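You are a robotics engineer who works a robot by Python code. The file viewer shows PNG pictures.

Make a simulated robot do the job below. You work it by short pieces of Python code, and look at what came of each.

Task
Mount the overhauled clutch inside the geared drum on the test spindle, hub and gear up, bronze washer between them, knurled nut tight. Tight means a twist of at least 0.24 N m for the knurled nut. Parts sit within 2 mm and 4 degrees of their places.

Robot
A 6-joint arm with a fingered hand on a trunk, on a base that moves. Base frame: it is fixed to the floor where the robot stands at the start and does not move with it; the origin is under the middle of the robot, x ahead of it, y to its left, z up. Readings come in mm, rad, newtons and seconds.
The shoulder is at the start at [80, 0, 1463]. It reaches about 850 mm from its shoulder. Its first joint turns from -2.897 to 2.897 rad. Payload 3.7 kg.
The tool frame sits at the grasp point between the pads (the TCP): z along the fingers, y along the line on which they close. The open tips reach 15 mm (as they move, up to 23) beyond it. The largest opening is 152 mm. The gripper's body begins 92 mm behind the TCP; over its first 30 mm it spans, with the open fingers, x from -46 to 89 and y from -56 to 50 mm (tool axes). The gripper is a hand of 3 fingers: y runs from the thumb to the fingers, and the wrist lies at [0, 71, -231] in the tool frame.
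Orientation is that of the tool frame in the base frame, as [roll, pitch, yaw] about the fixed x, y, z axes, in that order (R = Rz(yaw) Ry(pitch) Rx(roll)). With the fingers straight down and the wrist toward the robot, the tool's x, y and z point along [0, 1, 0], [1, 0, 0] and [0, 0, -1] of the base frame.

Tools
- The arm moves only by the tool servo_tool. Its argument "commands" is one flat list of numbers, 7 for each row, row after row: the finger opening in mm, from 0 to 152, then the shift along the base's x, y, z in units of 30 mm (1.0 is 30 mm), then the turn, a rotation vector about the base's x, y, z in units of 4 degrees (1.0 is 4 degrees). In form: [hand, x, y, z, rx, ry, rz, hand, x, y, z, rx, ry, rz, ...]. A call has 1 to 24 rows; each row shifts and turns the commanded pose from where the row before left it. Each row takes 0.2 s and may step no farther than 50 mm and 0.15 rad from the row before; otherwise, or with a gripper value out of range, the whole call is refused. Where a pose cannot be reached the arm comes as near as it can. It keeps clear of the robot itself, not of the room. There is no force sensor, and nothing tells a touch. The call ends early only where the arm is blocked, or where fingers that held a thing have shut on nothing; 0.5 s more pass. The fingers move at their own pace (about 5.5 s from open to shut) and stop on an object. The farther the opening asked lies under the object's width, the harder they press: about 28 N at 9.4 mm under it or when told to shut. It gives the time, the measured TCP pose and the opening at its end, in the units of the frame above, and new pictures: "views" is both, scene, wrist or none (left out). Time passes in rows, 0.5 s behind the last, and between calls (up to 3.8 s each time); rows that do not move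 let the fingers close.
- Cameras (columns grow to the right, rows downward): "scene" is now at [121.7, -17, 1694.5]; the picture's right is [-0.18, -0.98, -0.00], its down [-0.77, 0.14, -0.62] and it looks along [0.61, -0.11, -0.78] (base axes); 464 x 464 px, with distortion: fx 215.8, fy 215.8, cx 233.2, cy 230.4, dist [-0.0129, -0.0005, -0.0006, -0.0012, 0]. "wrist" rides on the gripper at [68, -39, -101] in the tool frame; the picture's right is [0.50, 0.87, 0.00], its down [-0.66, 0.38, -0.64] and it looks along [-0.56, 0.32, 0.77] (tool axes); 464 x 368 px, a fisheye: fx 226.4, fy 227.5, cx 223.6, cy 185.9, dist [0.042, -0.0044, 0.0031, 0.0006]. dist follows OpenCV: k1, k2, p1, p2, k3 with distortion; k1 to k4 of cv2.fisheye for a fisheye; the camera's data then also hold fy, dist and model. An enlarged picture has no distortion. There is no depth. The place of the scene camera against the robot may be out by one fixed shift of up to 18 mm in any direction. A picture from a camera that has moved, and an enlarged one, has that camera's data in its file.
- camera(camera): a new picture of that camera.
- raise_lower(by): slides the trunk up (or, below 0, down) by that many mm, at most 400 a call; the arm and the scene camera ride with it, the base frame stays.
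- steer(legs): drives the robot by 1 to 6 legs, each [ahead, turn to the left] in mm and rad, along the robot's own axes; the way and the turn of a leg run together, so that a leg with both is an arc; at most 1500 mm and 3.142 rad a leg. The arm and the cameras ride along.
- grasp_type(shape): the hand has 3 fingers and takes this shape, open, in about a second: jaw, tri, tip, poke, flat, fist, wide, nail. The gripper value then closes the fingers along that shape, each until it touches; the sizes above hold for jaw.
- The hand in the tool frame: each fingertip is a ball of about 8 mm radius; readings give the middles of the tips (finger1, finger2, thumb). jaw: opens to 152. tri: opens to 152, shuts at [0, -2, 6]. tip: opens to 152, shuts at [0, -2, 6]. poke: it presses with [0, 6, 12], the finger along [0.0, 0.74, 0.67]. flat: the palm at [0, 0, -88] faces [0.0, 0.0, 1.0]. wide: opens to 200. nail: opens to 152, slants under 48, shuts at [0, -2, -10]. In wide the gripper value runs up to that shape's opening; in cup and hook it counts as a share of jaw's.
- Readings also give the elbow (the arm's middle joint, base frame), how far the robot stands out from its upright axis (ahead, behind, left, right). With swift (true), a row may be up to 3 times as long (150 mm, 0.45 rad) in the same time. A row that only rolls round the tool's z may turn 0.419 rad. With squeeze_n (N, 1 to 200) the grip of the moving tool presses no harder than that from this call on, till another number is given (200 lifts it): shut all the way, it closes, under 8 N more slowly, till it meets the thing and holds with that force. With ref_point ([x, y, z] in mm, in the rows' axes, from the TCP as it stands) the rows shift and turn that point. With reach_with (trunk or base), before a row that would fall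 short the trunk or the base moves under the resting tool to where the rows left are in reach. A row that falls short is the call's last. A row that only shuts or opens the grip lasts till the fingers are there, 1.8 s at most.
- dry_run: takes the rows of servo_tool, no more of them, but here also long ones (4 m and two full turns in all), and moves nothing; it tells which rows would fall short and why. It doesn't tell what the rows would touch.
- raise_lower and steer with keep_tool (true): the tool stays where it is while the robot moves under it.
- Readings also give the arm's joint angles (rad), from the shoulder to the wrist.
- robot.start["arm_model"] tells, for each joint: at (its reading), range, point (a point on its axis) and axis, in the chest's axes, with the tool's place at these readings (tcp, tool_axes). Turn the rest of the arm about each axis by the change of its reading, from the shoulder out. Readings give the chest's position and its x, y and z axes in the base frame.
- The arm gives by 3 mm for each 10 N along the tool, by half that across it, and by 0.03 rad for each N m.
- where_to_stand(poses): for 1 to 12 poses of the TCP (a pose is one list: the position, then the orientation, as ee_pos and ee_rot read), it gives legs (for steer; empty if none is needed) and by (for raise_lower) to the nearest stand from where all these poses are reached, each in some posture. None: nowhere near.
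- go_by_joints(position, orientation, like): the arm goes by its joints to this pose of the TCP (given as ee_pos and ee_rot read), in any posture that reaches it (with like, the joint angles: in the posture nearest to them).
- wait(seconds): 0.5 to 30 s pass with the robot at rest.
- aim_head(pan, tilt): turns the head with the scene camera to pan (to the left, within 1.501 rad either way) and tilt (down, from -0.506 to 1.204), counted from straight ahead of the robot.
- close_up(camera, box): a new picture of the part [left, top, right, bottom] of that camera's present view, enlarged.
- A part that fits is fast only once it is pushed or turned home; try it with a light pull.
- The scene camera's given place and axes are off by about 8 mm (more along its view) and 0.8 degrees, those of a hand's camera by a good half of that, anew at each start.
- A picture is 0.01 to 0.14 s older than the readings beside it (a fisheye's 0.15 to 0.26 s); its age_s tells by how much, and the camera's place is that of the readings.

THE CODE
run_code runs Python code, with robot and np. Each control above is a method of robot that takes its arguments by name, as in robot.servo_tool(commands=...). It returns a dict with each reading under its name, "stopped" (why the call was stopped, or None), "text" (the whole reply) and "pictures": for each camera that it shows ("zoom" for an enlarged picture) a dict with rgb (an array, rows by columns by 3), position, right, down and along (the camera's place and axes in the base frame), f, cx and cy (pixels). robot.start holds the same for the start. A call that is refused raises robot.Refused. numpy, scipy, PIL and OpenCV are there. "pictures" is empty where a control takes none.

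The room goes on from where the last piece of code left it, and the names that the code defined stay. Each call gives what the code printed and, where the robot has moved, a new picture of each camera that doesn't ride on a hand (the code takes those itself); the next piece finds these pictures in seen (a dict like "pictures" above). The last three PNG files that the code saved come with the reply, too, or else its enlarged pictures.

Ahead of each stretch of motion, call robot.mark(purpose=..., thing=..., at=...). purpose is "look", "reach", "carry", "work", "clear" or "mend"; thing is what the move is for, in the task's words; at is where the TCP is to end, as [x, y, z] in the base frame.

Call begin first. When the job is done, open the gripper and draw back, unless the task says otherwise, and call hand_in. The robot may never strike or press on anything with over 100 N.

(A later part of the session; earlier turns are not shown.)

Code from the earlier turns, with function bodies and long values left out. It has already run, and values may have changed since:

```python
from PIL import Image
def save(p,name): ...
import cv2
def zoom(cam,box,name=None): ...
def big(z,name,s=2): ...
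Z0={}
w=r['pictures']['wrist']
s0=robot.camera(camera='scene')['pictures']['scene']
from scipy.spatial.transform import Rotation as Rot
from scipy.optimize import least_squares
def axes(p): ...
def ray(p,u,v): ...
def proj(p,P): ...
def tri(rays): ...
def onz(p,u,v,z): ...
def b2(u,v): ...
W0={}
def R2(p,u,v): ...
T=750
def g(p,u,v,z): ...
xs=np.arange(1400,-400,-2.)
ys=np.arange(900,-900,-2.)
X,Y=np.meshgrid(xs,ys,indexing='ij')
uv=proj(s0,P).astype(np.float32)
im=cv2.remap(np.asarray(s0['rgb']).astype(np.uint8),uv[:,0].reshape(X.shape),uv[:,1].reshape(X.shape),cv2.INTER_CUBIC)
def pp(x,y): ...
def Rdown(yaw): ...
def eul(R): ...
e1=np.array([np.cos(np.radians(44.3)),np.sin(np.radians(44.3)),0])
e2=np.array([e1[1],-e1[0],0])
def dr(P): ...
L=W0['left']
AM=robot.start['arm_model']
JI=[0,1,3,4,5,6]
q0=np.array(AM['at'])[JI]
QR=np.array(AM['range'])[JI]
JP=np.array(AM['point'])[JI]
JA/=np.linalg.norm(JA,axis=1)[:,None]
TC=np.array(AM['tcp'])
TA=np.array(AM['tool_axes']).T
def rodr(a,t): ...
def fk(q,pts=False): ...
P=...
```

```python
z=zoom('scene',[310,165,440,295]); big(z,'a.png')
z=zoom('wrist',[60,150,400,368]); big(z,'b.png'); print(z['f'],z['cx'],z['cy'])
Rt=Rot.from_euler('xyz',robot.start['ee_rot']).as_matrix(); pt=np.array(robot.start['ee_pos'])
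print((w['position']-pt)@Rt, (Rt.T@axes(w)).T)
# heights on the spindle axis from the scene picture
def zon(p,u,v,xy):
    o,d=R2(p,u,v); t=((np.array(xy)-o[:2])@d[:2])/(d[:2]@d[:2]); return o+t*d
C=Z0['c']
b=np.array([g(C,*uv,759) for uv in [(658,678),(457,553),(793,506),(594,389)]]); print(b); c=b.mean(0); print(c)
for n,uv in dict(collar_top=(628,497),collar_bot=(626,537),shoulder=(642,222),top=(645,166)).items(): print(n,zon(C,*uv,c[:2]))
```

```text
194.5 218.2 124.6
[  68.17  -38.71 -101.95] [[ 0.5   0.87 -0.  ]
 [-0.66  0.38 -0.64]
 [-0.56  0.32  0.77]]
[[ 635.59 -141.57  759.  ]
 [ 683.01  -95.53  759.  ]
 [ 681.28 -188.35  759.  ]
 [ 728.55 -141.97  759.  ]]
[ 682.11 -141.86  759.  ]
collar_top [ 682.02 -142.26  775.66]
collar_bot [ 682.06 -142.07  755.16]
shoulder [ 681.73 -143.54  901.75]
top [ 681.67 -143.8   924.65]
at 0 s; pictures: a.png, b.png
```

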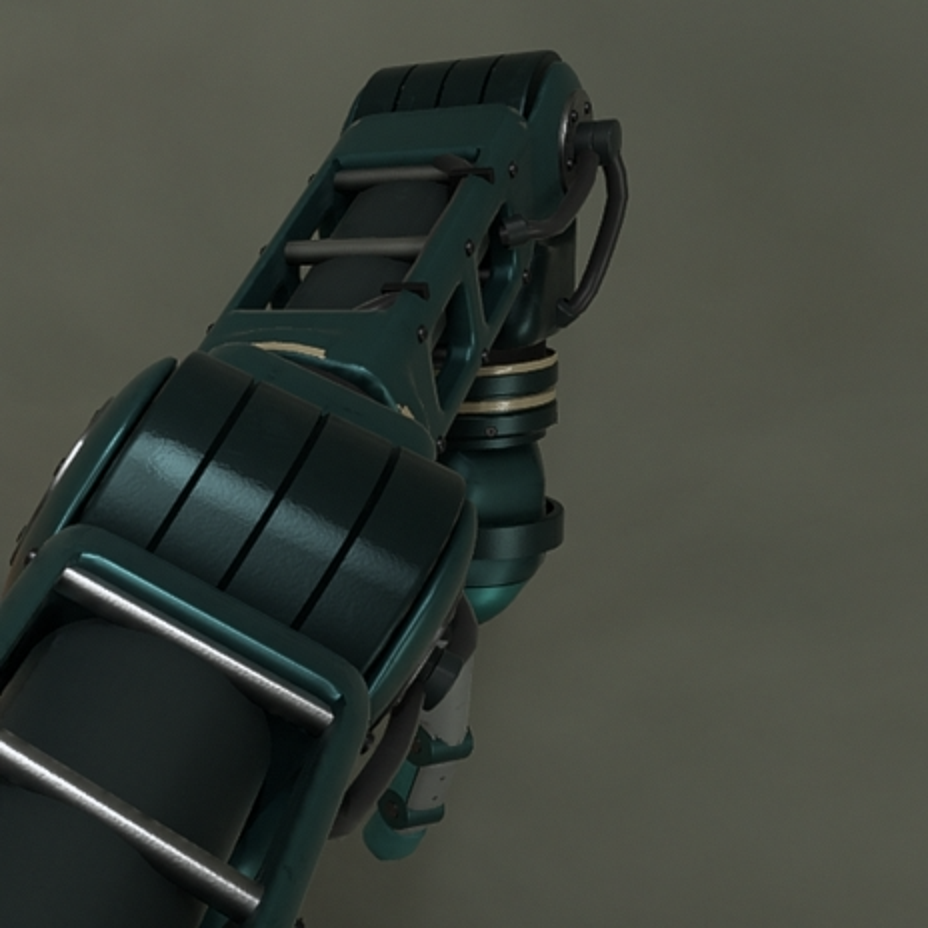

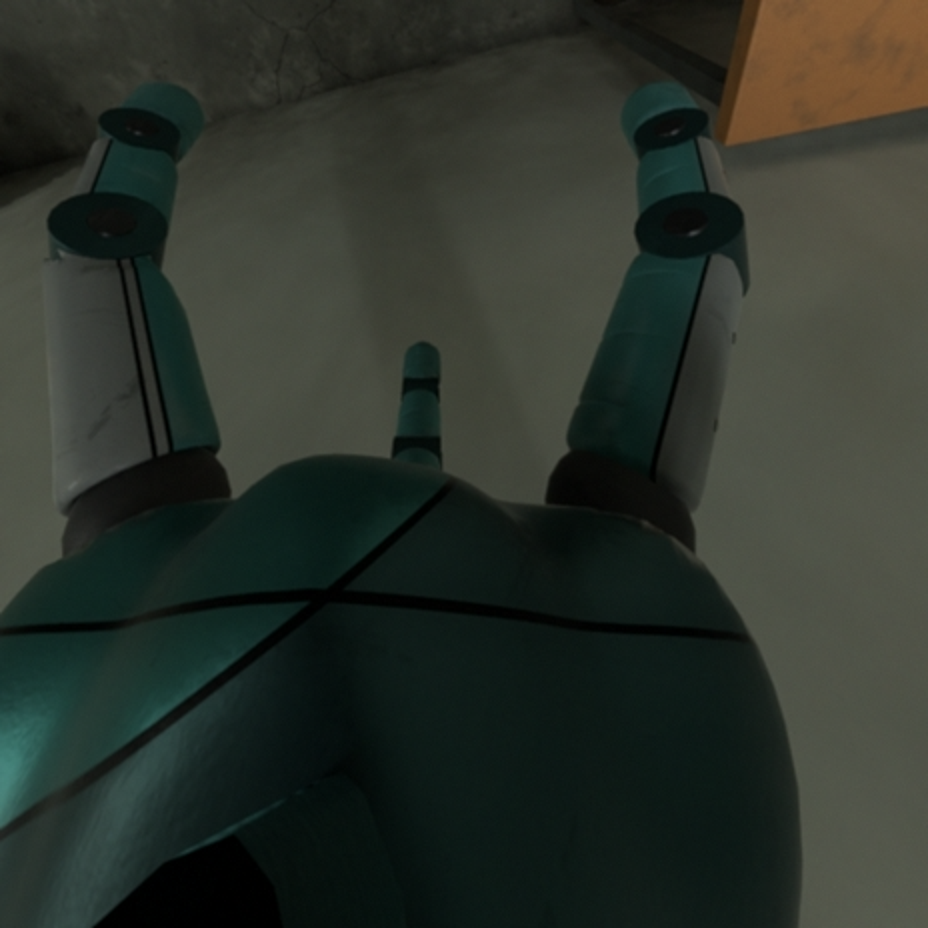

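```python
P00,R00,J00=fk(np.zeros(6),True)
SH=np.array([80.,0.2,0.1]); WT=R00.T@(J00[4]-P00)
u1=J00[2]-SH; u2=J00[4]-J00[2]; l1=np.hypot(u1[0],u1[2]); l2=np.hypot(u2[0],u2[2]); a1=np.arctan2(u1[0],-u1[2]); a2=np.arctan2(u2[0],-u2[2])
def Rz(t): return rodr(np.array([0,0,1.]),t)
def Ry(t): return rodr(np.array([0,1.,0]),t)
def wrap(a): return (a+np.pi)%(2*np.pi)-np.pi
def ik(P,R,stand):
    x,y,h,H=stand; Rc=Rz(h); P=Rc.T@(np.array(P,float)-[x,y,H]); R=Rc.T@R
    W=P+R@WT-SH; q1=-np.arctan2(W[1],W[0]); rr=np.hypot(W[0],W[1]); D=np.hypot(rr,W[2])
    c=(D*D-l1*l1-l2*l2)/(2*l1*l2)
    if abs(c)>1: return [],D
    e=np.arccos(c); q3=e+a1-a2; q2=np.arctan2(rr,-W[2])-np.arctan2(l2*np.sin(e),l1+l2*np.cos(e))-a1
    M=(Rz(-q1)@Ry(-(q2+q3))).T@R@R00.T
    import warnings
    with warnings.catch_warnings():
        warnings.simplefilter('ignore'); a,b,cc=Rot.from_matrix(M).as_euler('ZYZ')
    return [np.array([q1,q2,q3,-a,-b,-cc]),np.array([q1,q2,q3,wrap(-a+np.pi),b,wrap(-cc+np.pi)])],D
def marg(q): return min((q-QR[:,0]).min(),(QR[:,1]-q).min())
print(WT,l1,l2,ik(pt,Rt,[0,0,0,1462.5]))
def xy(d,r): return (d*e1+r*e2)[:2]
B=xy(20,515); print(B)
tg={'clutch':[886,-134,780],'clutch_hi':[800,-140,970],'washer':[773,-34,790],'drum':[929,67,850],'drum_hi':[800,-40,1040],'nut':[1059,0,770],'sp_hi':[682,-142,1040],'sp_top':[682,-142,935],'sp_lo':[682,-142,820]}
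print(' '*10,''.join('%-6d'%a for a in range(-180,180,30)))
for H in [1100,1200,1300]:
    print('H',H)
    for k,P in tg.items():
        s=''
        for a in range(-180,180,5):
            qs,D=ik(P,Rdown(np.radians(a)),[B[0],B[1],np.radians(30),H])
            m=[marg(q)>0.03 for q in qs]
            s+='_' if not qs else ('B' if all(m) else '1' if m[0] else '2' if m[1] else '.')
        print('%-10s'%k,s)
```

```text
[   0.04   70.72 -230.58] 343.04368688157814 264.0099092647526 ([array([ 0.87,  1.2 ,  0.4 , -0.58, -2.02, -1.02]), array([0.87, 1.2 , 0.4 , 2.56, 2.02, 2.12])], np.float64(604.9625442485042))
[ 374.   -354.61]
           -180  -150  -120  -90   -60   -30   0     30    60    90    120   150   
H 1100
clutch     ..........1111111111.....11111111111....................................
clutch_hi  ........................................................................
washer     ..................111111.....111111.....................................
drum       ___________1111111111111....11111111111111______________________________
drum_hi    ........................................................................
nut        ________________________________________________________________________
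sp_hi      ........................................................................
sp_top     ........................................................................
sp_lo      ........................................................................
H 1200
clutch     ....11111111111111111....1111111111111111...............................
clutch_hi  ........................................................................
washer     ...........1111111111111.....1111111111111..............................
drum       ____________111111111111....111111111111________________________________
drum_hi    ........................................................................
nut        ________________________________________________________________________
sp_hi      ........................................................................
sp_top     ........................................................................
sp_lo      .................111111.....1111111.....................................
H 1300
clutch     111111111111111111111...111111111111111111111111111________________11111
clutch_hi  ................11111......11111........................................
washer     .....11111111111111111111...11111111111111111111........................
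drum       __________________1111111..1111111______________________________________
drum_hi    ........................................................................
nut        ________________________________________________________________________
sp_hi      ........................................................................
sp_top     ...................1111.....11111.......................................
sp_lo      ..........11111111111111...111111111111111..............................
at 0 s; pictures: none, as the robot has not moved
```

```python
def table(stand,tg,Rf=Rdown):
    print(' '*10,''.join('%-6d'%a for a in range(-180,180,30)),stand)
    for k,P in tg.items():
        s=''
        for a in range(-180,180,5):
            qs,D=ik(P,Rf(np.radians(a)),stand)
            m=[marg(q)>0.03 for q in qs]
            s+='_' if not qs else ('B' if all(m) else '1' if m[0] else '2' if m[1] else '.')
        print('%-10s'%k,s)
for H in [1350,1400,1463]: table([374,-355,0.52,H],tg)
def lean(az,t): # fingers lean toward azimuth az by t
    return rodr(np.array([np.sin(az),-np.cos(az),0]),t)
print(lean(0,0.2)@[0,0,-1])
for t in [5,10,15,20,30]:
  for H in [1000,1100,1200,1250]:
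    s=''
    for a in range(-180,180,5):
        qs,D=ik(tg['nut'],lean(np.radians(27),np.radians(t))@Rdown(np.radians(a)),[374,-355,0.48,H])
        m=[marg(q)>0.03 for q in qs]
        s+='_' if not qs else ('B' if all(m) else '1' if m[0] else '2' if m[1] else '.')
    print('%-3d %-6d'%(t,H),s)
for P,yaw in [([886,-134,770],-1.3),([929,67,850],-1.3),([929,67,850],-0.7),([1059,0,765],-1.3),([1000,0,765],-1.3),([1020,0,765],-0.8),([773,-34,780],-1.5),([682,-142,1040],-1.5)]:
    print(P,yaw,robot.where_to_stand(poses=[P+[np.pi,0,yaw]])['text'].replace('\n',' '))
for t in [10,20,30,45]:
    print(t,robot.where_to_stand(poses=[[1059,0,765]+list(eul(lean(np.radians(27),np.radians(t))@Rdown(-1.4)))])['text'].replace('\n',' '))
```

```text
-180  -150  -120  -90   -60   -30   0     30    60    90    120   150    [374, -355, 0.52, 1350]
clutch     __11111111111111111111..11111111111111111111____________________________
clutch_hi  ...........1111111111.....1111111111....................................
washer     1111111111111111111111111...11111111111111111111111111111111111111111111
drum       ________________________________________________________________________
drum_hi    ................1111111......1111111....................................
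nut        ________________________________________________________________________
sp_hi      ........................................................................
sp_top     ..............1111111111....1111111111..................................
sp_lo      .......11111111111111111...11111111111111111............................
           -180  -150  -120  -90   -60   -30   0     30    60    90    120   150    [374, -355, 0.52, 1400]
clutch     ________111111BBBBBB11..11BBBBBB111111__________________________________
clutch_hi  ........11111111111111....1111111111111.................................
washer     __1111111111111111111BB11...11BB1111111111111111111_____________________
drum       ________________________________________________________________________
drum_hi    ............111111111111....111111111111................................
nut        ________________________________________________________________________
sp_hi      ....................111.....1111........................................
sp_top     ...........1111111111111...11111111111111...............................
sp_lo      ....11111111111111111111...11111111111111111111.........................
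           -180  -150  -120  -90   -60   -30   0     30    60    90    120   150    [374, -355, 0.52, 1463]
clutch     ________________________________________________________________________
clutch_hi  .....11111111111111111...111111111111111111.............................
washer     ____________111BBBBBBBBB11.11BBBBBBBBB111_______________________________
drum       ________________________________________________________________________
drum_hi    .........111111111111111....111111111111111.............................
nut        ________________________________________________________________________
sp_hi      .............11111111111....1111111111..................................
sp_top     .......11111111111111111...11111111111111111............................
sp_lo      11111111111111111111BBB11..11BBB1111111111111111111111...............111
[ 0.2   0.   -0.98]
5   1000   ___________________111....11____________________________________________
5   1100   ________________________________________________________________________
5   1200   ________________________________________________________________________
5   1250   ________________________________________________________________________
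10  1000   ______________11111111....11111111______________________________________
10  1100   _________________BBB111..111BBB_________________________________________
10  1200   ________________________________________________________________________
10  1250   ________________________________________________________________________
15  1000   ___________11111111111....11111111111___________________________________
15  1100   _____________1111111111..1111111111_____________________________________
15  1200   ________________________________________________________________________
15  1250   ________________________________________________________________________
20  1000   ________11111111111111....11111111111111________________________________
20  1100   __________111111111B111..111B111111111__________________________________
20  1200   _________________BBBBB1..1BBBBB_________________________________________
20  1250   ________________________________________________________________________
30  1000   _1111111111111111111111..1111111111111111111111_________________________
30  1100   ___1111111111111BBBBB11..11BBBBB1111111111111___________________________
30  1200   ___________BBBBBBBBBBB1..1BBBBBBBBBBB___________________________________
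30  1250   ____________________BBBBBBBB____________________________________________
[886, -134, 770] -1.3 legs: [[0.0, -0.785], [530.3, 0.0], [0.0, 0.785]] by: -300.0
[929, 67, 850] -1.3 legs: None by: None
[929, 67, 850] -0.7 legs: None by: None
[1059, 0, 765] -1.3 legs: None by: None
[1000, 0, 765] -1.3 legs: None by: None
[1020, 0, 765] -0.8 legs: None by: None
[773, -34, 780] -1.5 legs: [[0.0, -0.588], [270.4, 0.0], [0.0, 0.588]] by: -200.0
[682, -142, 1040] -1.5 legs: [[0.0, -0.785], [106.1, 0.0], [0.0, 0.785]] by: -100.0
10 legs: None by: None
20 legs: None by: None
30 legs: [[0.0, -0.785], [530.3, 0.0], [0.0, 0.785]] by: -500.0
45 legs: [[0.0, -0.785], [530.3, 0.0], [0.0, 0.785]] by: -600.0
at 0 s; pictures: scene
```

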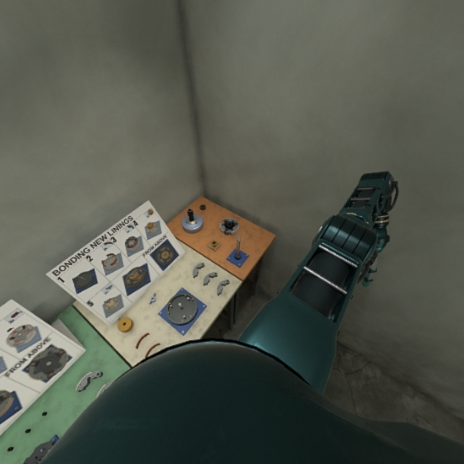

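```python
def rect(p,c,z,half,n=900,grid=10):
    s=2*half/n; xs=c[0]+half-(np.arange(n)+.5)*s; ys=c[1]+half-(np.arange(n)+.5)*s
    X,Y=np.meshgrid(xs,ys,indexing='ij'); uv=proj(p,np.c_[X.ravel(),Y.ravel(),np.full(X.size,z)]).astype(np.float32)
    im=cv2.remap(np.asarray(p['rgb']).astype(np.uint8),uv[:,0].reshape(X.shape),uv[:,1].reshape(X.shape),cv2.INTER_CUBIC)
    return im
def circ(c,r,n=90,R=np.eye(3)):
    t=np.linspace(0,2*np.pi,n); return np.array(c)+np.c_[r*np.cos(t),r*np.sin(t),0*t]@R.T
def over(p,curves,name,s=2,gain=1.0):
    a=np.asarray(p['rgb']).astype(float); a=255*(a/255)**(1/gain)
    im=cv2.resize(a.astype(np.uint8),None,fx=s,fy=s,interpolation=cv2.INTER_CUBIC)
    for c in curves:
        for u,v in (proj(p,c)+.5)*s-.5:
            if 0<=u<im.shape[1]-1 and 0<=v<im.shape[0]-1: im[int(round(v)),int(round(u))]=(0,255,0)
    Image.fromarray(im).save(name)
def fitc(p,uvs,z):
    pts=np.array([g(p,u,v,z) for u,v in uvs]); m=pts.mean(0)
    r=least_squares(lambda c:np.hypot(pts[:,0]-c[0],pts[:,1]-c[1])-c[2],[m[0],m[1],20]); return r.x,np.abs(r.fun).max()
Bp=Z0['b']
c,_=fitc(Bp,[(502,171),(590,157),(680,170),(759,216),(816,347),(790,412),(720,470),(632,497),(448,469),(385,410),(361,340),(373,270)],775); print('lining',c,_)
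for uv in [(502,171),(759,216),(816,347),(632,497),(448,469),(373,270)]:
    P=g(Bp,*uv,775); print(round(np.degrees(np.arctan2(P[1]-c[1],P[0]-c[0]))),end=' ')
print('hub top',zon(Bp,589,297,c[:2]))
P=g(Bp,632,497,775); print('lining bottom',zon(Bp,632,553,P[:2]))
A=Z0['a']
cd,_=fitc(A,[(215,770),(270,832),(340,864),(420,873),(500,860),(580,823),(650,755),(681,680)],750); print('drum',cd,_, zon(A,366,326,cd[:2]))
cn,_=fitc(A,[(600,300),(625,326),(668,338),(712,324),(740,292)],750); print('nut',cn,_,zon(A,666,245,cn[:2]))
print('washer',fitc(Bp,[(159,742),(233,680),(308,740),(235,803),(180,783),(288,783)],778))
Image.fromarray(rect(Bp,c,775,70)).save('a.png')
```

```text
lining [ 881.15 -132.9    54.26] 1.0491081555210258
13 -60 -107 -179 133 61 hub top [ 881.09 -133.29  785.47]
lining bottom [ 827.98 -134.1   753.47]
drum [935.57  67.91  58.45] 0.46067102302511387 [935.73  66.41 875.71]
nut [1061.19   -0.21   18.57] 0.4700513258325749 [1061.19   -0.67  764.89]
washer (array([773.55, -34.53,  16.69]), np.float64(0.43434990488629666))
at 0 s; pictures: a.png
```

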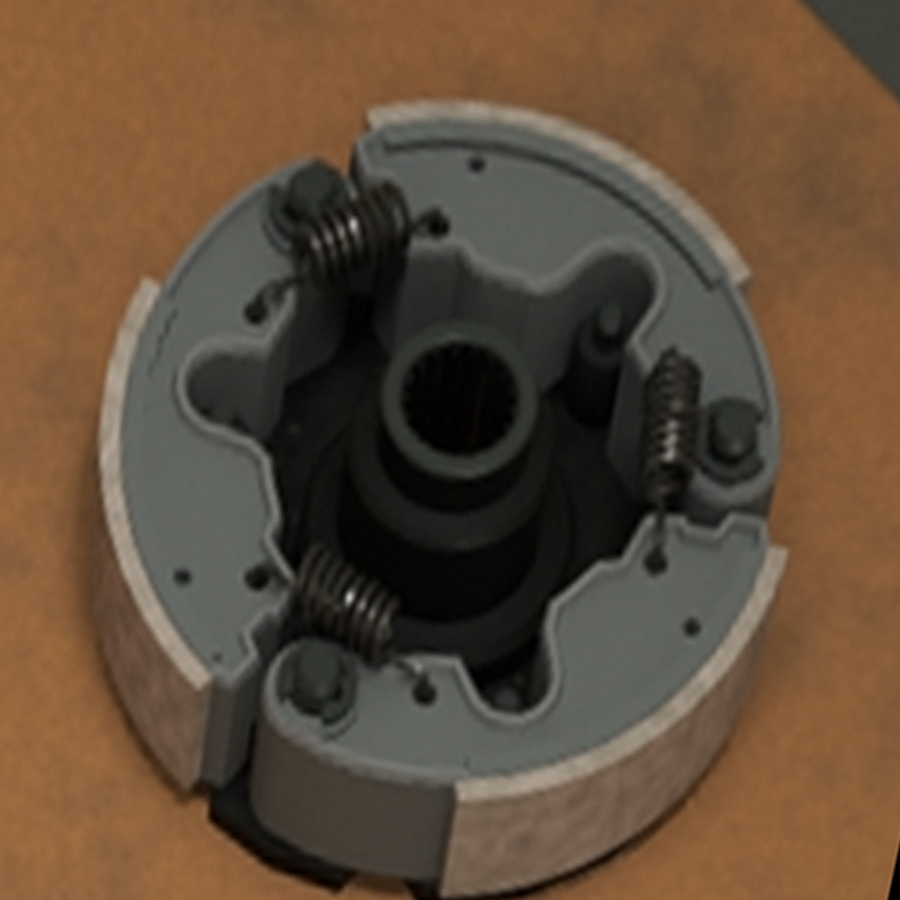

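```python
S=dict(robot.start); LOG=[]
def upd(r):
    global S
    for k,v in r.items():
        if k not in('pictures',): S[k]=v
    LOG.append({k:v for k,v in r.items() if k!='pictures'})
def cur(): return np.array(S['ee_pos'],float),Rot.from_euler('xyz',S['ee_rot']).as_matrix()
def stand():
    c=S['chest position']; ax=np.array(S['chest axes']); return [c[0],c[1],np.arctan2(ax[0][1],ax[0][0]),c[2]]
def rows_from(poses,start=None):
    P,R=start if start is not None else cur(); out=[]
    for (Pn,Rn,gp) in poses:
        out+= [float(gp)]+list((np.array(Pn)-P)/30)+list(np.degrees(Rot.from_matrix(Rn@R.T).as_rotvec())/4); P,R=np.array(Pn,float),Rn
    return [float(x) for x in out]
def ease(n,k=2):
    v=np.minimum(1,np.minimum(np.arange(1,n+1),np.arange(n,0,-1))/(k+.5)); return np.cumsum(v)/v.sum()
def line(P1,R1,gp,n,start=None,g0=None,via=None,k=2):
    P0,R0=start if start is not None else cur(); rv=Rot.from_matrix(R1@R0.T).as_rotvec(); P1=np.array(P1,float); out=[]
    cp=np.array([P0]+[np.array(v,float) for v in (via or [])]+[P1]); t=np.linspace(0,1,200)
    from math import comb
    m=len(cp)-1; c=sum(comb(m,i)*((1-t)**(m-i)*t**i)[:,None]*cp[i] for i in range(m+1))
    Ls=np.r_[0,np.cumsum(np.linalg.norm(np.diff(c,axis=0),axis=1))]+t*1e-6
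    for s in ease(n,k):
        P=np.array([np.interp(s*Ls[-1],Ls,c[:,j]) for j in range(3)])
        out.append((P,Rot.from_rotvec(rv*s).as_matrix()@R0,gp))
    return out
def chk(poses,st=None,every=3):
    st=st or stand()
    for i,(P,R,gp) in enumerate(poses):
        qs,D=ik(P,R,st)
        if not qs: print(i,P,'far',D)
        elif i%every==0 or i==len(poses)-1 or marg(qs[0])<0.02: print(i,P,qs[0],round(marg(qs[0]),2),round(D))
def show(r):
    print('stopped:',r['stopped']); print(r['text'])
def go(poses,start=None,quiet=False,**kw):
    global CMD
    r=robot.servo_tool(commands=rows_from(poses,start),**kw); upd(r); CMD=(np.array(poses[-1][0],float),poses[-1][1])
    P,R=cur()
    if not quiet or r['stopped']: show(r)
    print('err',P-CMD[0],np.degrees(Rot.from_matrix(R@CMD[1].T).as_rotvec()))
    return r
P1=np.array([685,-110,1022.]); R1=Rdown(np.radians(-114))
ps=line(P1,R1,152,22); chk(ps)
print(robot.dry_run(commands=rows_from(ps))['text'])
B=xy(12,520); print(B,np.arctan2(B[1],B[0]))
hd=np.arctan2(B[1],B[0])
for st in [[0,0,hd],[B[0]/2,B[1]/2,hd],[B[0],B[1],hd],[B[0],B[1],0],[B[0],B[1],.52]]: chk(ps[-1:],st+[1463])
```

```text
0 [ 395.39 -448.24 1111.02] [ 0.86  1.14  0.52 -0.61 -2.05 -1.09] -0.04 601
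1 [ 406.98 -434.71 1107.46] [ 0.82  1.07  0.66 -0.65 -2.07 -1.2 ] -0.06 594
2 [ 421.46 -417.79 1103.01] [ 0.77  1.01  0.78 -0.69 -2.06 -1.32] -0.06 585
3 [ 435.94 -400.88 1098.56] [ 0.72  0.96  0.87 -0.72 -2.04 -1.42] -0.03 577
4 [ 450.42 -383.97 1094.11] [ 0.68  0.92  0.95 -0.74 -2.01 -1.51] -0.0 570
6 [ 479.38 -350.15 1085.2 ] [ 0.59  0.85  1.06 -0.74 -1.92 -1.68] 0.08 557
9 [ 522.82 -299.41 1071.85] [ 0.46  0.78  1.15 -0.71 -1.77 -1.89] 0.24 546
12 [ 566.26 -248.68 1058.5 ] [ 0.35  0.74  1.17 -0.63 -1.59 -2.1 ] 0.42 543
15 [ 609.7  -197.94 1045.15] [ 0.26  0.74  1.12 -0.51 -1.38 -2.32] 0.62 549
18 [ 653.14 -147.21 1031.79] [ 0.19  0.79  0.98 -0.36 -1.16 -2.58] 0.42 566
21 [ 685. -110. 1022.] [ 0.15  0.87  0.77 -0.21 -0.97 -2.81] 0.19 586
would fall short: row 2, 3, 4 (row 2: joint 5 at its end (1 is at the shoulder); short by 18.0 mm and 0.105 rad; another posture of the arm reaches the last pose; with reach_with the robot looks for a place from which the rows are in reach)
fingertips at the last pose, as now bent (base frame): [[619.0, -160.0, 1015.0], [678.0, -26.0, 1015.0], [763.0, -144.0, 1015.0]]
[ 371.76 -363.78] -0.7745426402712647
0 [ 685. -110. 1022.] [-0.73  0.99  0.5  -0.31 -0.86 -2.64] 0.36 602
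0 [ 685. -110. 1022.] [-1.17  0.39  1.68 -0.49 -1.54 -2.45] 0.47 459
0 [ 685. -110. 1022.] [-1.83  0.33  1.76 -0.74 -1.91 -1.99] 0.1 442
0 [ 685. -110. 1022.] [-1.03  0.17  2.   -0.76 -1.95 -2.06] 0.06 390
0 [ 685. -110. 1022.] [-0.41  0.1   2.1  -0.73 -1.92 -2.15] 0.09 368
at 0 s; pictures: scene
```

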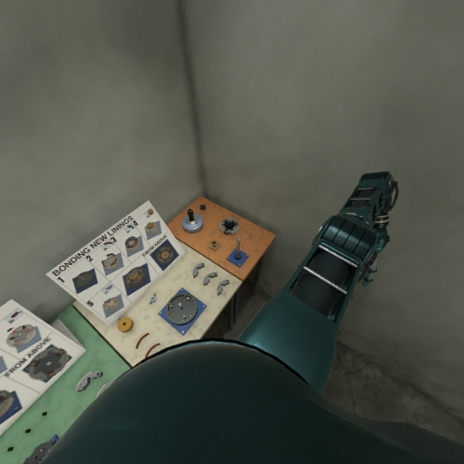

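```python
ps=line(P1,R1,130,22,via=[[520,-370,1040]]); chk(ps)
t=robot.dry_run(commands=rows_from(ps))['text']; print(t)
if 'would fall short' not in t:
    robot.mark(purpose='reach',thing='clutch',at=[685,-110,1022])
    r=go(ps,views='both'); w1=robot.camera(camera='wrist')['pictures']['wrist']; big(w1,'a.png')
```

```text
0 [ 396.55 -450.36 1108.97] [ 0.86  1.17  0.44 -0.6  -2.01 -1.06] -0.01 604
1 [ 410.3  -440.57 1101.7 ] [ 0.82  1.13  0.51 -0.63 -2.   -1.14] 0.01 601
3 [ 443.73 -413.49 1085.61] [ 0.73  1.04  0.66 -0.68 -1.93 -1.33] 0.08 594
6 [ 491.34 -367.61 1066.24] [ 0.6   0.92  0.82 -0.71 -1.8  -1.58] 0.21 581
9 [ 536.15 -317.4  1051.44] [ 0.48  0.84  0.93 -0.69 -1.64 -1.81] 0.36 571
12 [ 578.56 -264.26 1040.16] [ 0.37  0.79  0.99 -0.63 -1.47 -2.04] 0.53 565
15 [ 618.94 -209.06 1031.66] [ 0.28  0.78  0.99 -0.52 -1.3  -2.29] 0.71 565
18 [ 657.6  -152.34 1025.4 ] [ 0.2   0.81  0.91 -0.36 -1.11 -2.57] 0.43 573
21 [ 685. -110. 1022.] [ 0.15  0.87  0.77 -0.21 -0.97 -2.81] 0.19 586
every row is in reach
fingertips at the last pose, as now bent (base frame): [[618.0, -160.0, 1016.0], [677.0, -26.0, 1016.0], [763.0, -144.0, 1016.0]]
stopped: None
clock: 5.0
ee_pos: [684.1, -109.5, 1022.7]
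ee_rot: [-3.138, 0.0, -1.991]
finger_gap: 126.8
shape: jaw
fingertips: [[62.9, 35.9, 5.9], [-63.1, 35.8, 6.4], [-0.1, -73.3, 5.7]]
joint angles: [0.148, 0.867, 0.0, 0.773, -0.213, -0.969, -2.81]
elbow: [359.5, -40.2, 1266.5]
joints allow a turn about the tool's z of: [0.524, 0.0]
trunk travel left (down, up): [-823.0, 17.0]
robot x, y, heading: [2.8, -1.9, -0.004]
stands out: [769.0, 268.0, 304.0, 304.0]
chest position: [-0.3, 0.2, 1462.5]
chest axes: [[1.0, 0.0, 0.0001], [0.0, 1.0, 0.0], [-0.0001, 0.0, 1.0]]
head pan, tilt: [-0.18, 0.901]
err [-0.9  0.5  0.7] [-0.08 -0.19 -0.08]
at 5 s; pictures: scene, a.png
```

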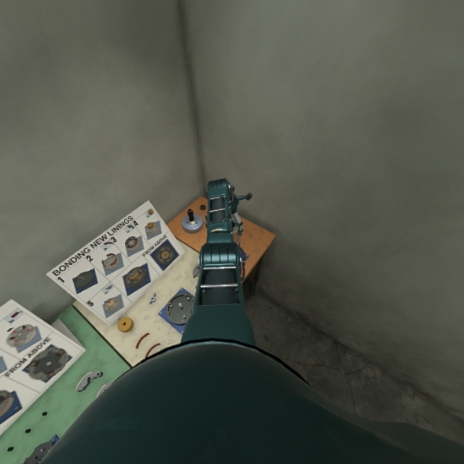

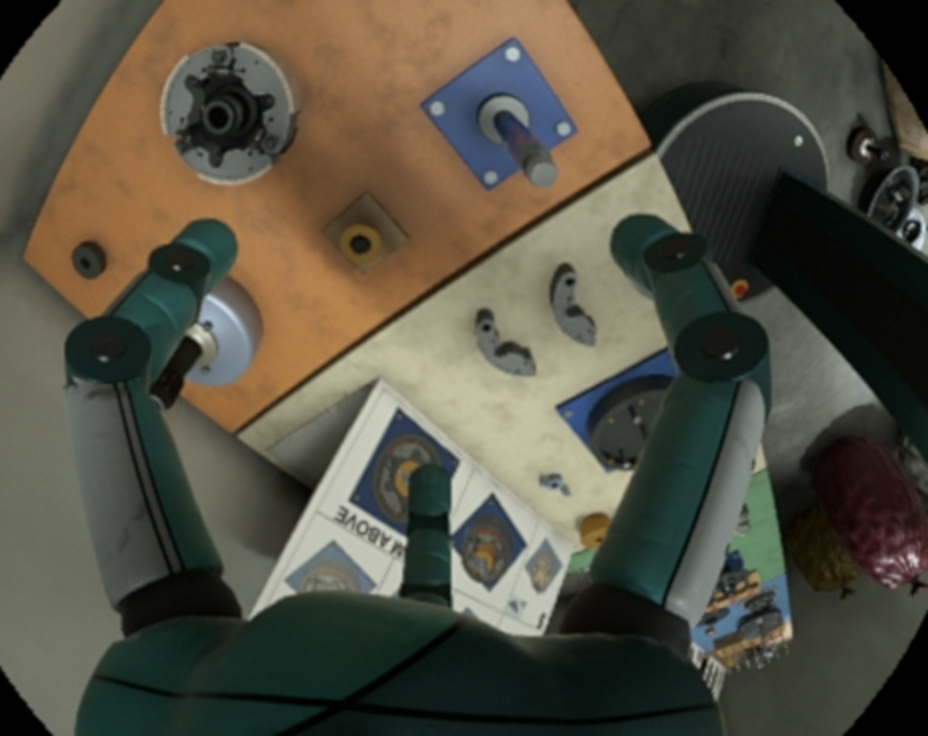

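```python
print({k:v for k,v in w1.items() if k!='rgb'})
P,R=cur(); print((w1['position']-P)@R); np.set_printoptions(precision=4); print((R.T@axes(w1)).T); print((Rt.T@axes(w)).T); np.set_printoptions(precision=2)
W1={'S':dict(S)}
W1['base']=zoom('wrist',[310,30,440,160]); big(W1['base'],'a.png')
W1['sp']=zoom('wrist',[205,12,295,102]); big(W1['sp'],'b.png')
W1['cl']=zoom('wrist',[76,16,156,96]); big(W1['cl'],'c.png')
W1['wa']=zoom('wrist',[153,88,213,148]); W1['nut']=zoom('wrist',[5,100,65,160]); W1['drum']=zoom('wrist',[65,130,145,210]); W1['all']=zoom('wrist',[70,60,380,330])
```

```text
{'position': array([ 695.3, -186.6, 1123. ]), 'right': array([-0.99, -0.1 , -0.  ]), 'down': array([-0.08,  0.76,  0.64]), 'along': array([-0.06,  0.64, -0.77]), 'f': 226.4, 'cx': 223.6, 'cy': 185.9, 'fy': 227.5, 'dist': array([ 0.04, -0.  ,  0.  ,  0.  ]), 'model': 'fisheye', 'age_s': 0.186}
[  65.82  -42.04 -100.15]
[[ 0.5006  0.8657 -0.0006]
 [-0.6624  0.3826 -0.6441]
 [-0.5574  0.3228  0.7649]]
[[ 0.5     0.866  -0.0012]
 [-0.6636  0.3822 -0.6431]
 [-0.5565  0.3223  0.7658]]
at 5 s; pictures: a.png, b.png, c.png
```

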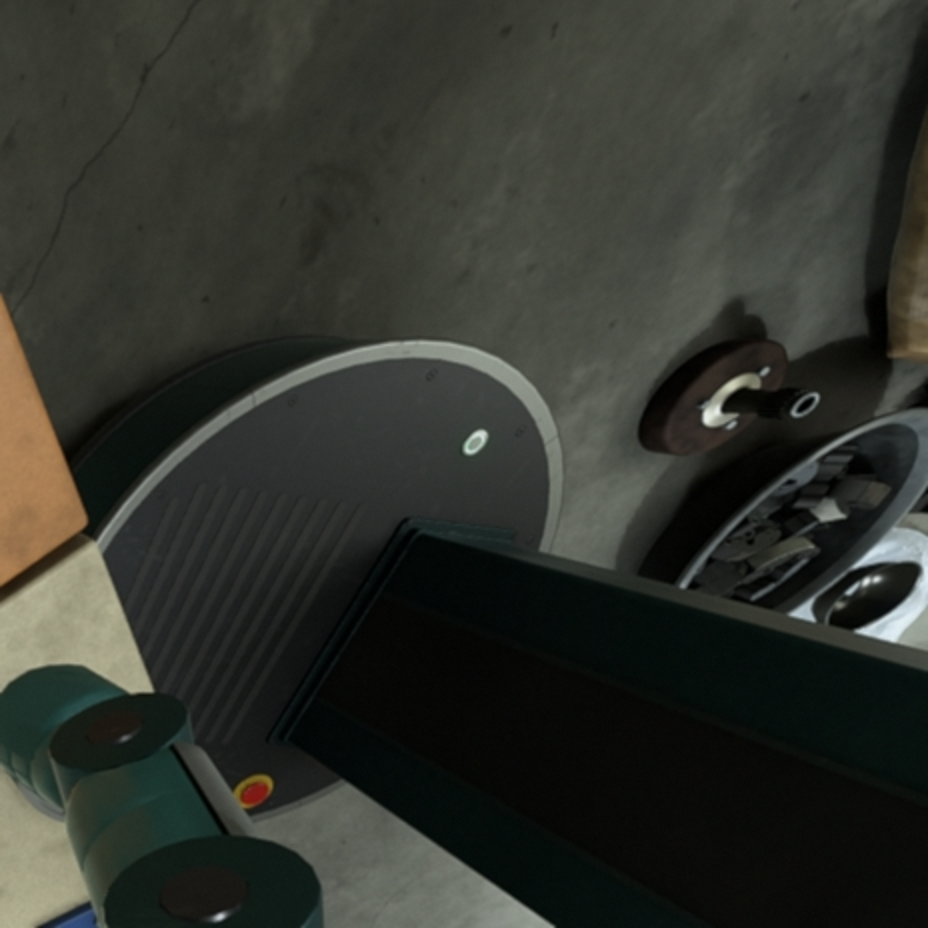

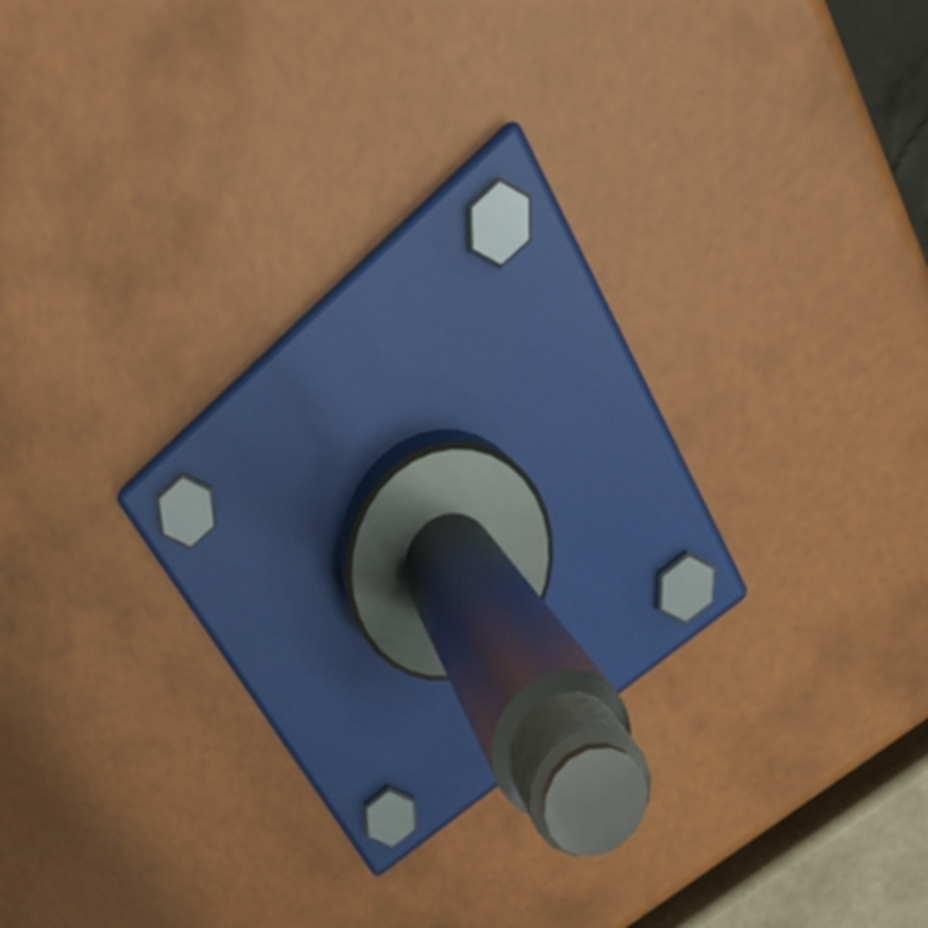

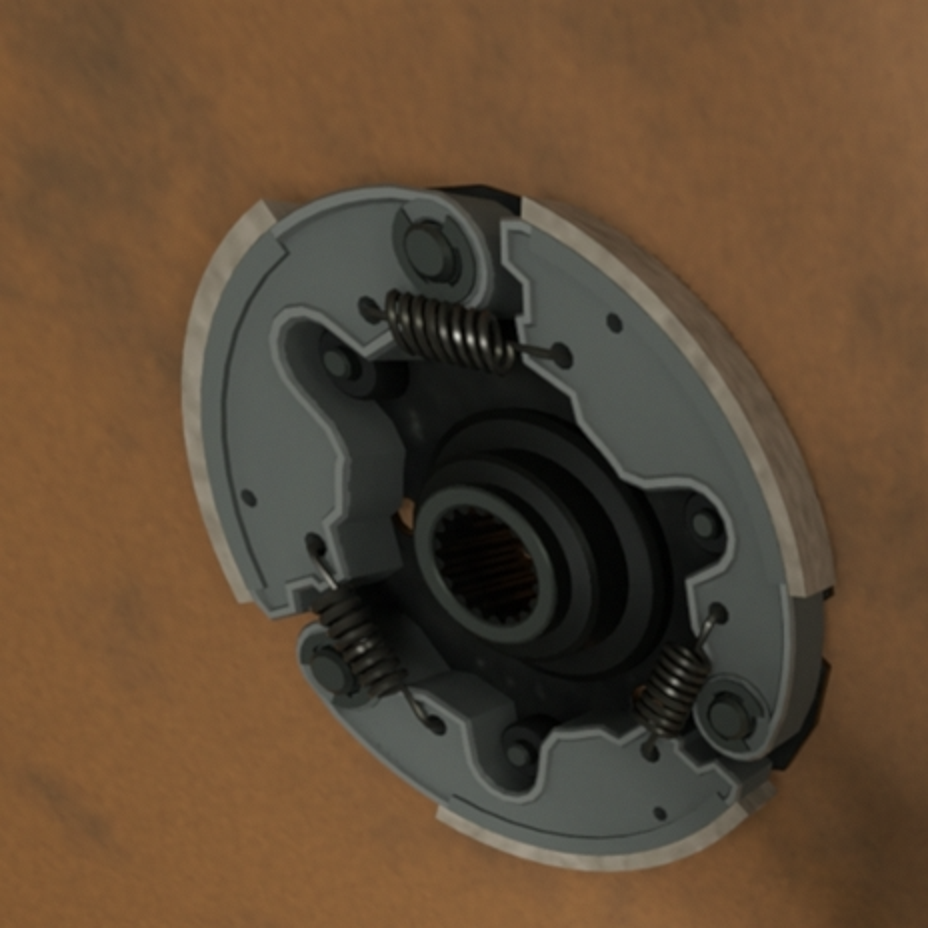

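```python
Bz=W1['base']
for zz in [200,220,240]: print(zz,fitc(Bz,[(97,535),(170,452),(252,390),(340,350),(410,340),(480,350),(535,393),(563,470),(552,550),(330,787),(260,820),(40,808)],zz))
print('bottom',fitc(Bz,[(72,462),(150,392),(240,346),(310,335)],20))
print('table corner',dr(g(Bz,88,528,750)),dr(g(Bz,3,297,750)),dr(g(Bz,155,692,750)),dr(g(w1,765,468,750)))
for n,a,b in [('near',(342,609),(686,587)),('left',(512,557),(391,817)),('right',(277,793),(500,223)),('far',(422,754),(186,511)),('top',(924,603),(596,801))]:
    print(n,tri([R2(W0['a'],*a),R2(W1['sp'],*b)]))
for s in [robot.start,S]:
    q=np.array(s['joint angles'])[JI]; Pk,Rk=fk(q); print(Pk+s['chest position'],s['ee_pos'])
```

```text
200 (array([ -9.6 ,  31.74, 282.26]), np.float64(26.89241446366617))
220 (array([  5.68,  27.  , 276.14]), np.float64(26.309765606577002))
240 (array([ 20.95,  22.27, 270.02]), np.float64(25.727015138583283))
bottom (array([-25.65,  30.95, 287.24]), np.float64(0.5194015884593455))
table corner [276.03 460.31 750.  ] [273.55 557.36 750.  ] [275.73 365.24 750.  ] [ 284.01 -100.35  750.  ]
near (array([ 609.87, -147.41,  784.11]), [7.1, 7.1])
left (array([ 656.77, -103.08,  785.32]), [7.2, 7.2])
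right (array([ 654.58, -194.48,  782.5 ]), [7.2, 7.2])
far (array([ 702.07, -149.68,  782.62]), [7.4, 7.4])
top (array([ 655.89, -149.88,  945.28]), [7.4, 7.4])
[ 390.35 -454.83 1112.99] [389.6, -455.0, 1112.8]
[ 685.08 -109.45 1021.23] [684.1, -109.5, 1022.7]
at 5 s; pictures: none, as the robot has not moved
```

```python
W1['th']=zoom('wrist',[25,100,125,200]); W1['f1']=zoom('wrist',[295,100,395,200]); W1['f2']=zoom('wrist',[175,225,255,305])
def silh(p,c,r,n=60):
    d=np.array(c)-p['position']; D=np.linalg.norm(d); d/=D; a=np.cross(d,[0.3,0.5,0.8]); a/=np.linalg.norm(a); b=np.cross(d,a)
    return circ(np.array(c)-d*r*r/D,r*np.sqrt(1-r*r/D/D),n,np.c_[a,b,d])
RC=axes(dict(right=[0.5,np.sqrt(3)/2,0],down=[-np.cos(np.radians(40))*np.sqrt(3)/2,np.cos(np.radians(40))*.5,-np.sin(np.radians(40))],along=[-np.sin(np.radians(40))*np.sqrt(3)/2,np.sin(np.radians(40))*.5,np.cos(np.radians(40))]))
PC=np.array([67.55,-39,-101.])
def intool(p,cal=np.zeros(6)):
    q=dict(p); A=RC@Rot.from_rotvec(cal[3:6]).as_matrix(); q['position']=PC+RC@cal[:3]; q['right'],q['down'],q['along']=A.T; return q
for k,n in zip(['th','f1','f2'],'abc'):
    q=intool(W1[k]); over(q,[silh(q,t,8) for t in S['fingertips']],n+'.png',gain=1.5)
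```

```text
at 5 s; pictures: a.png, b.png, c.png
```

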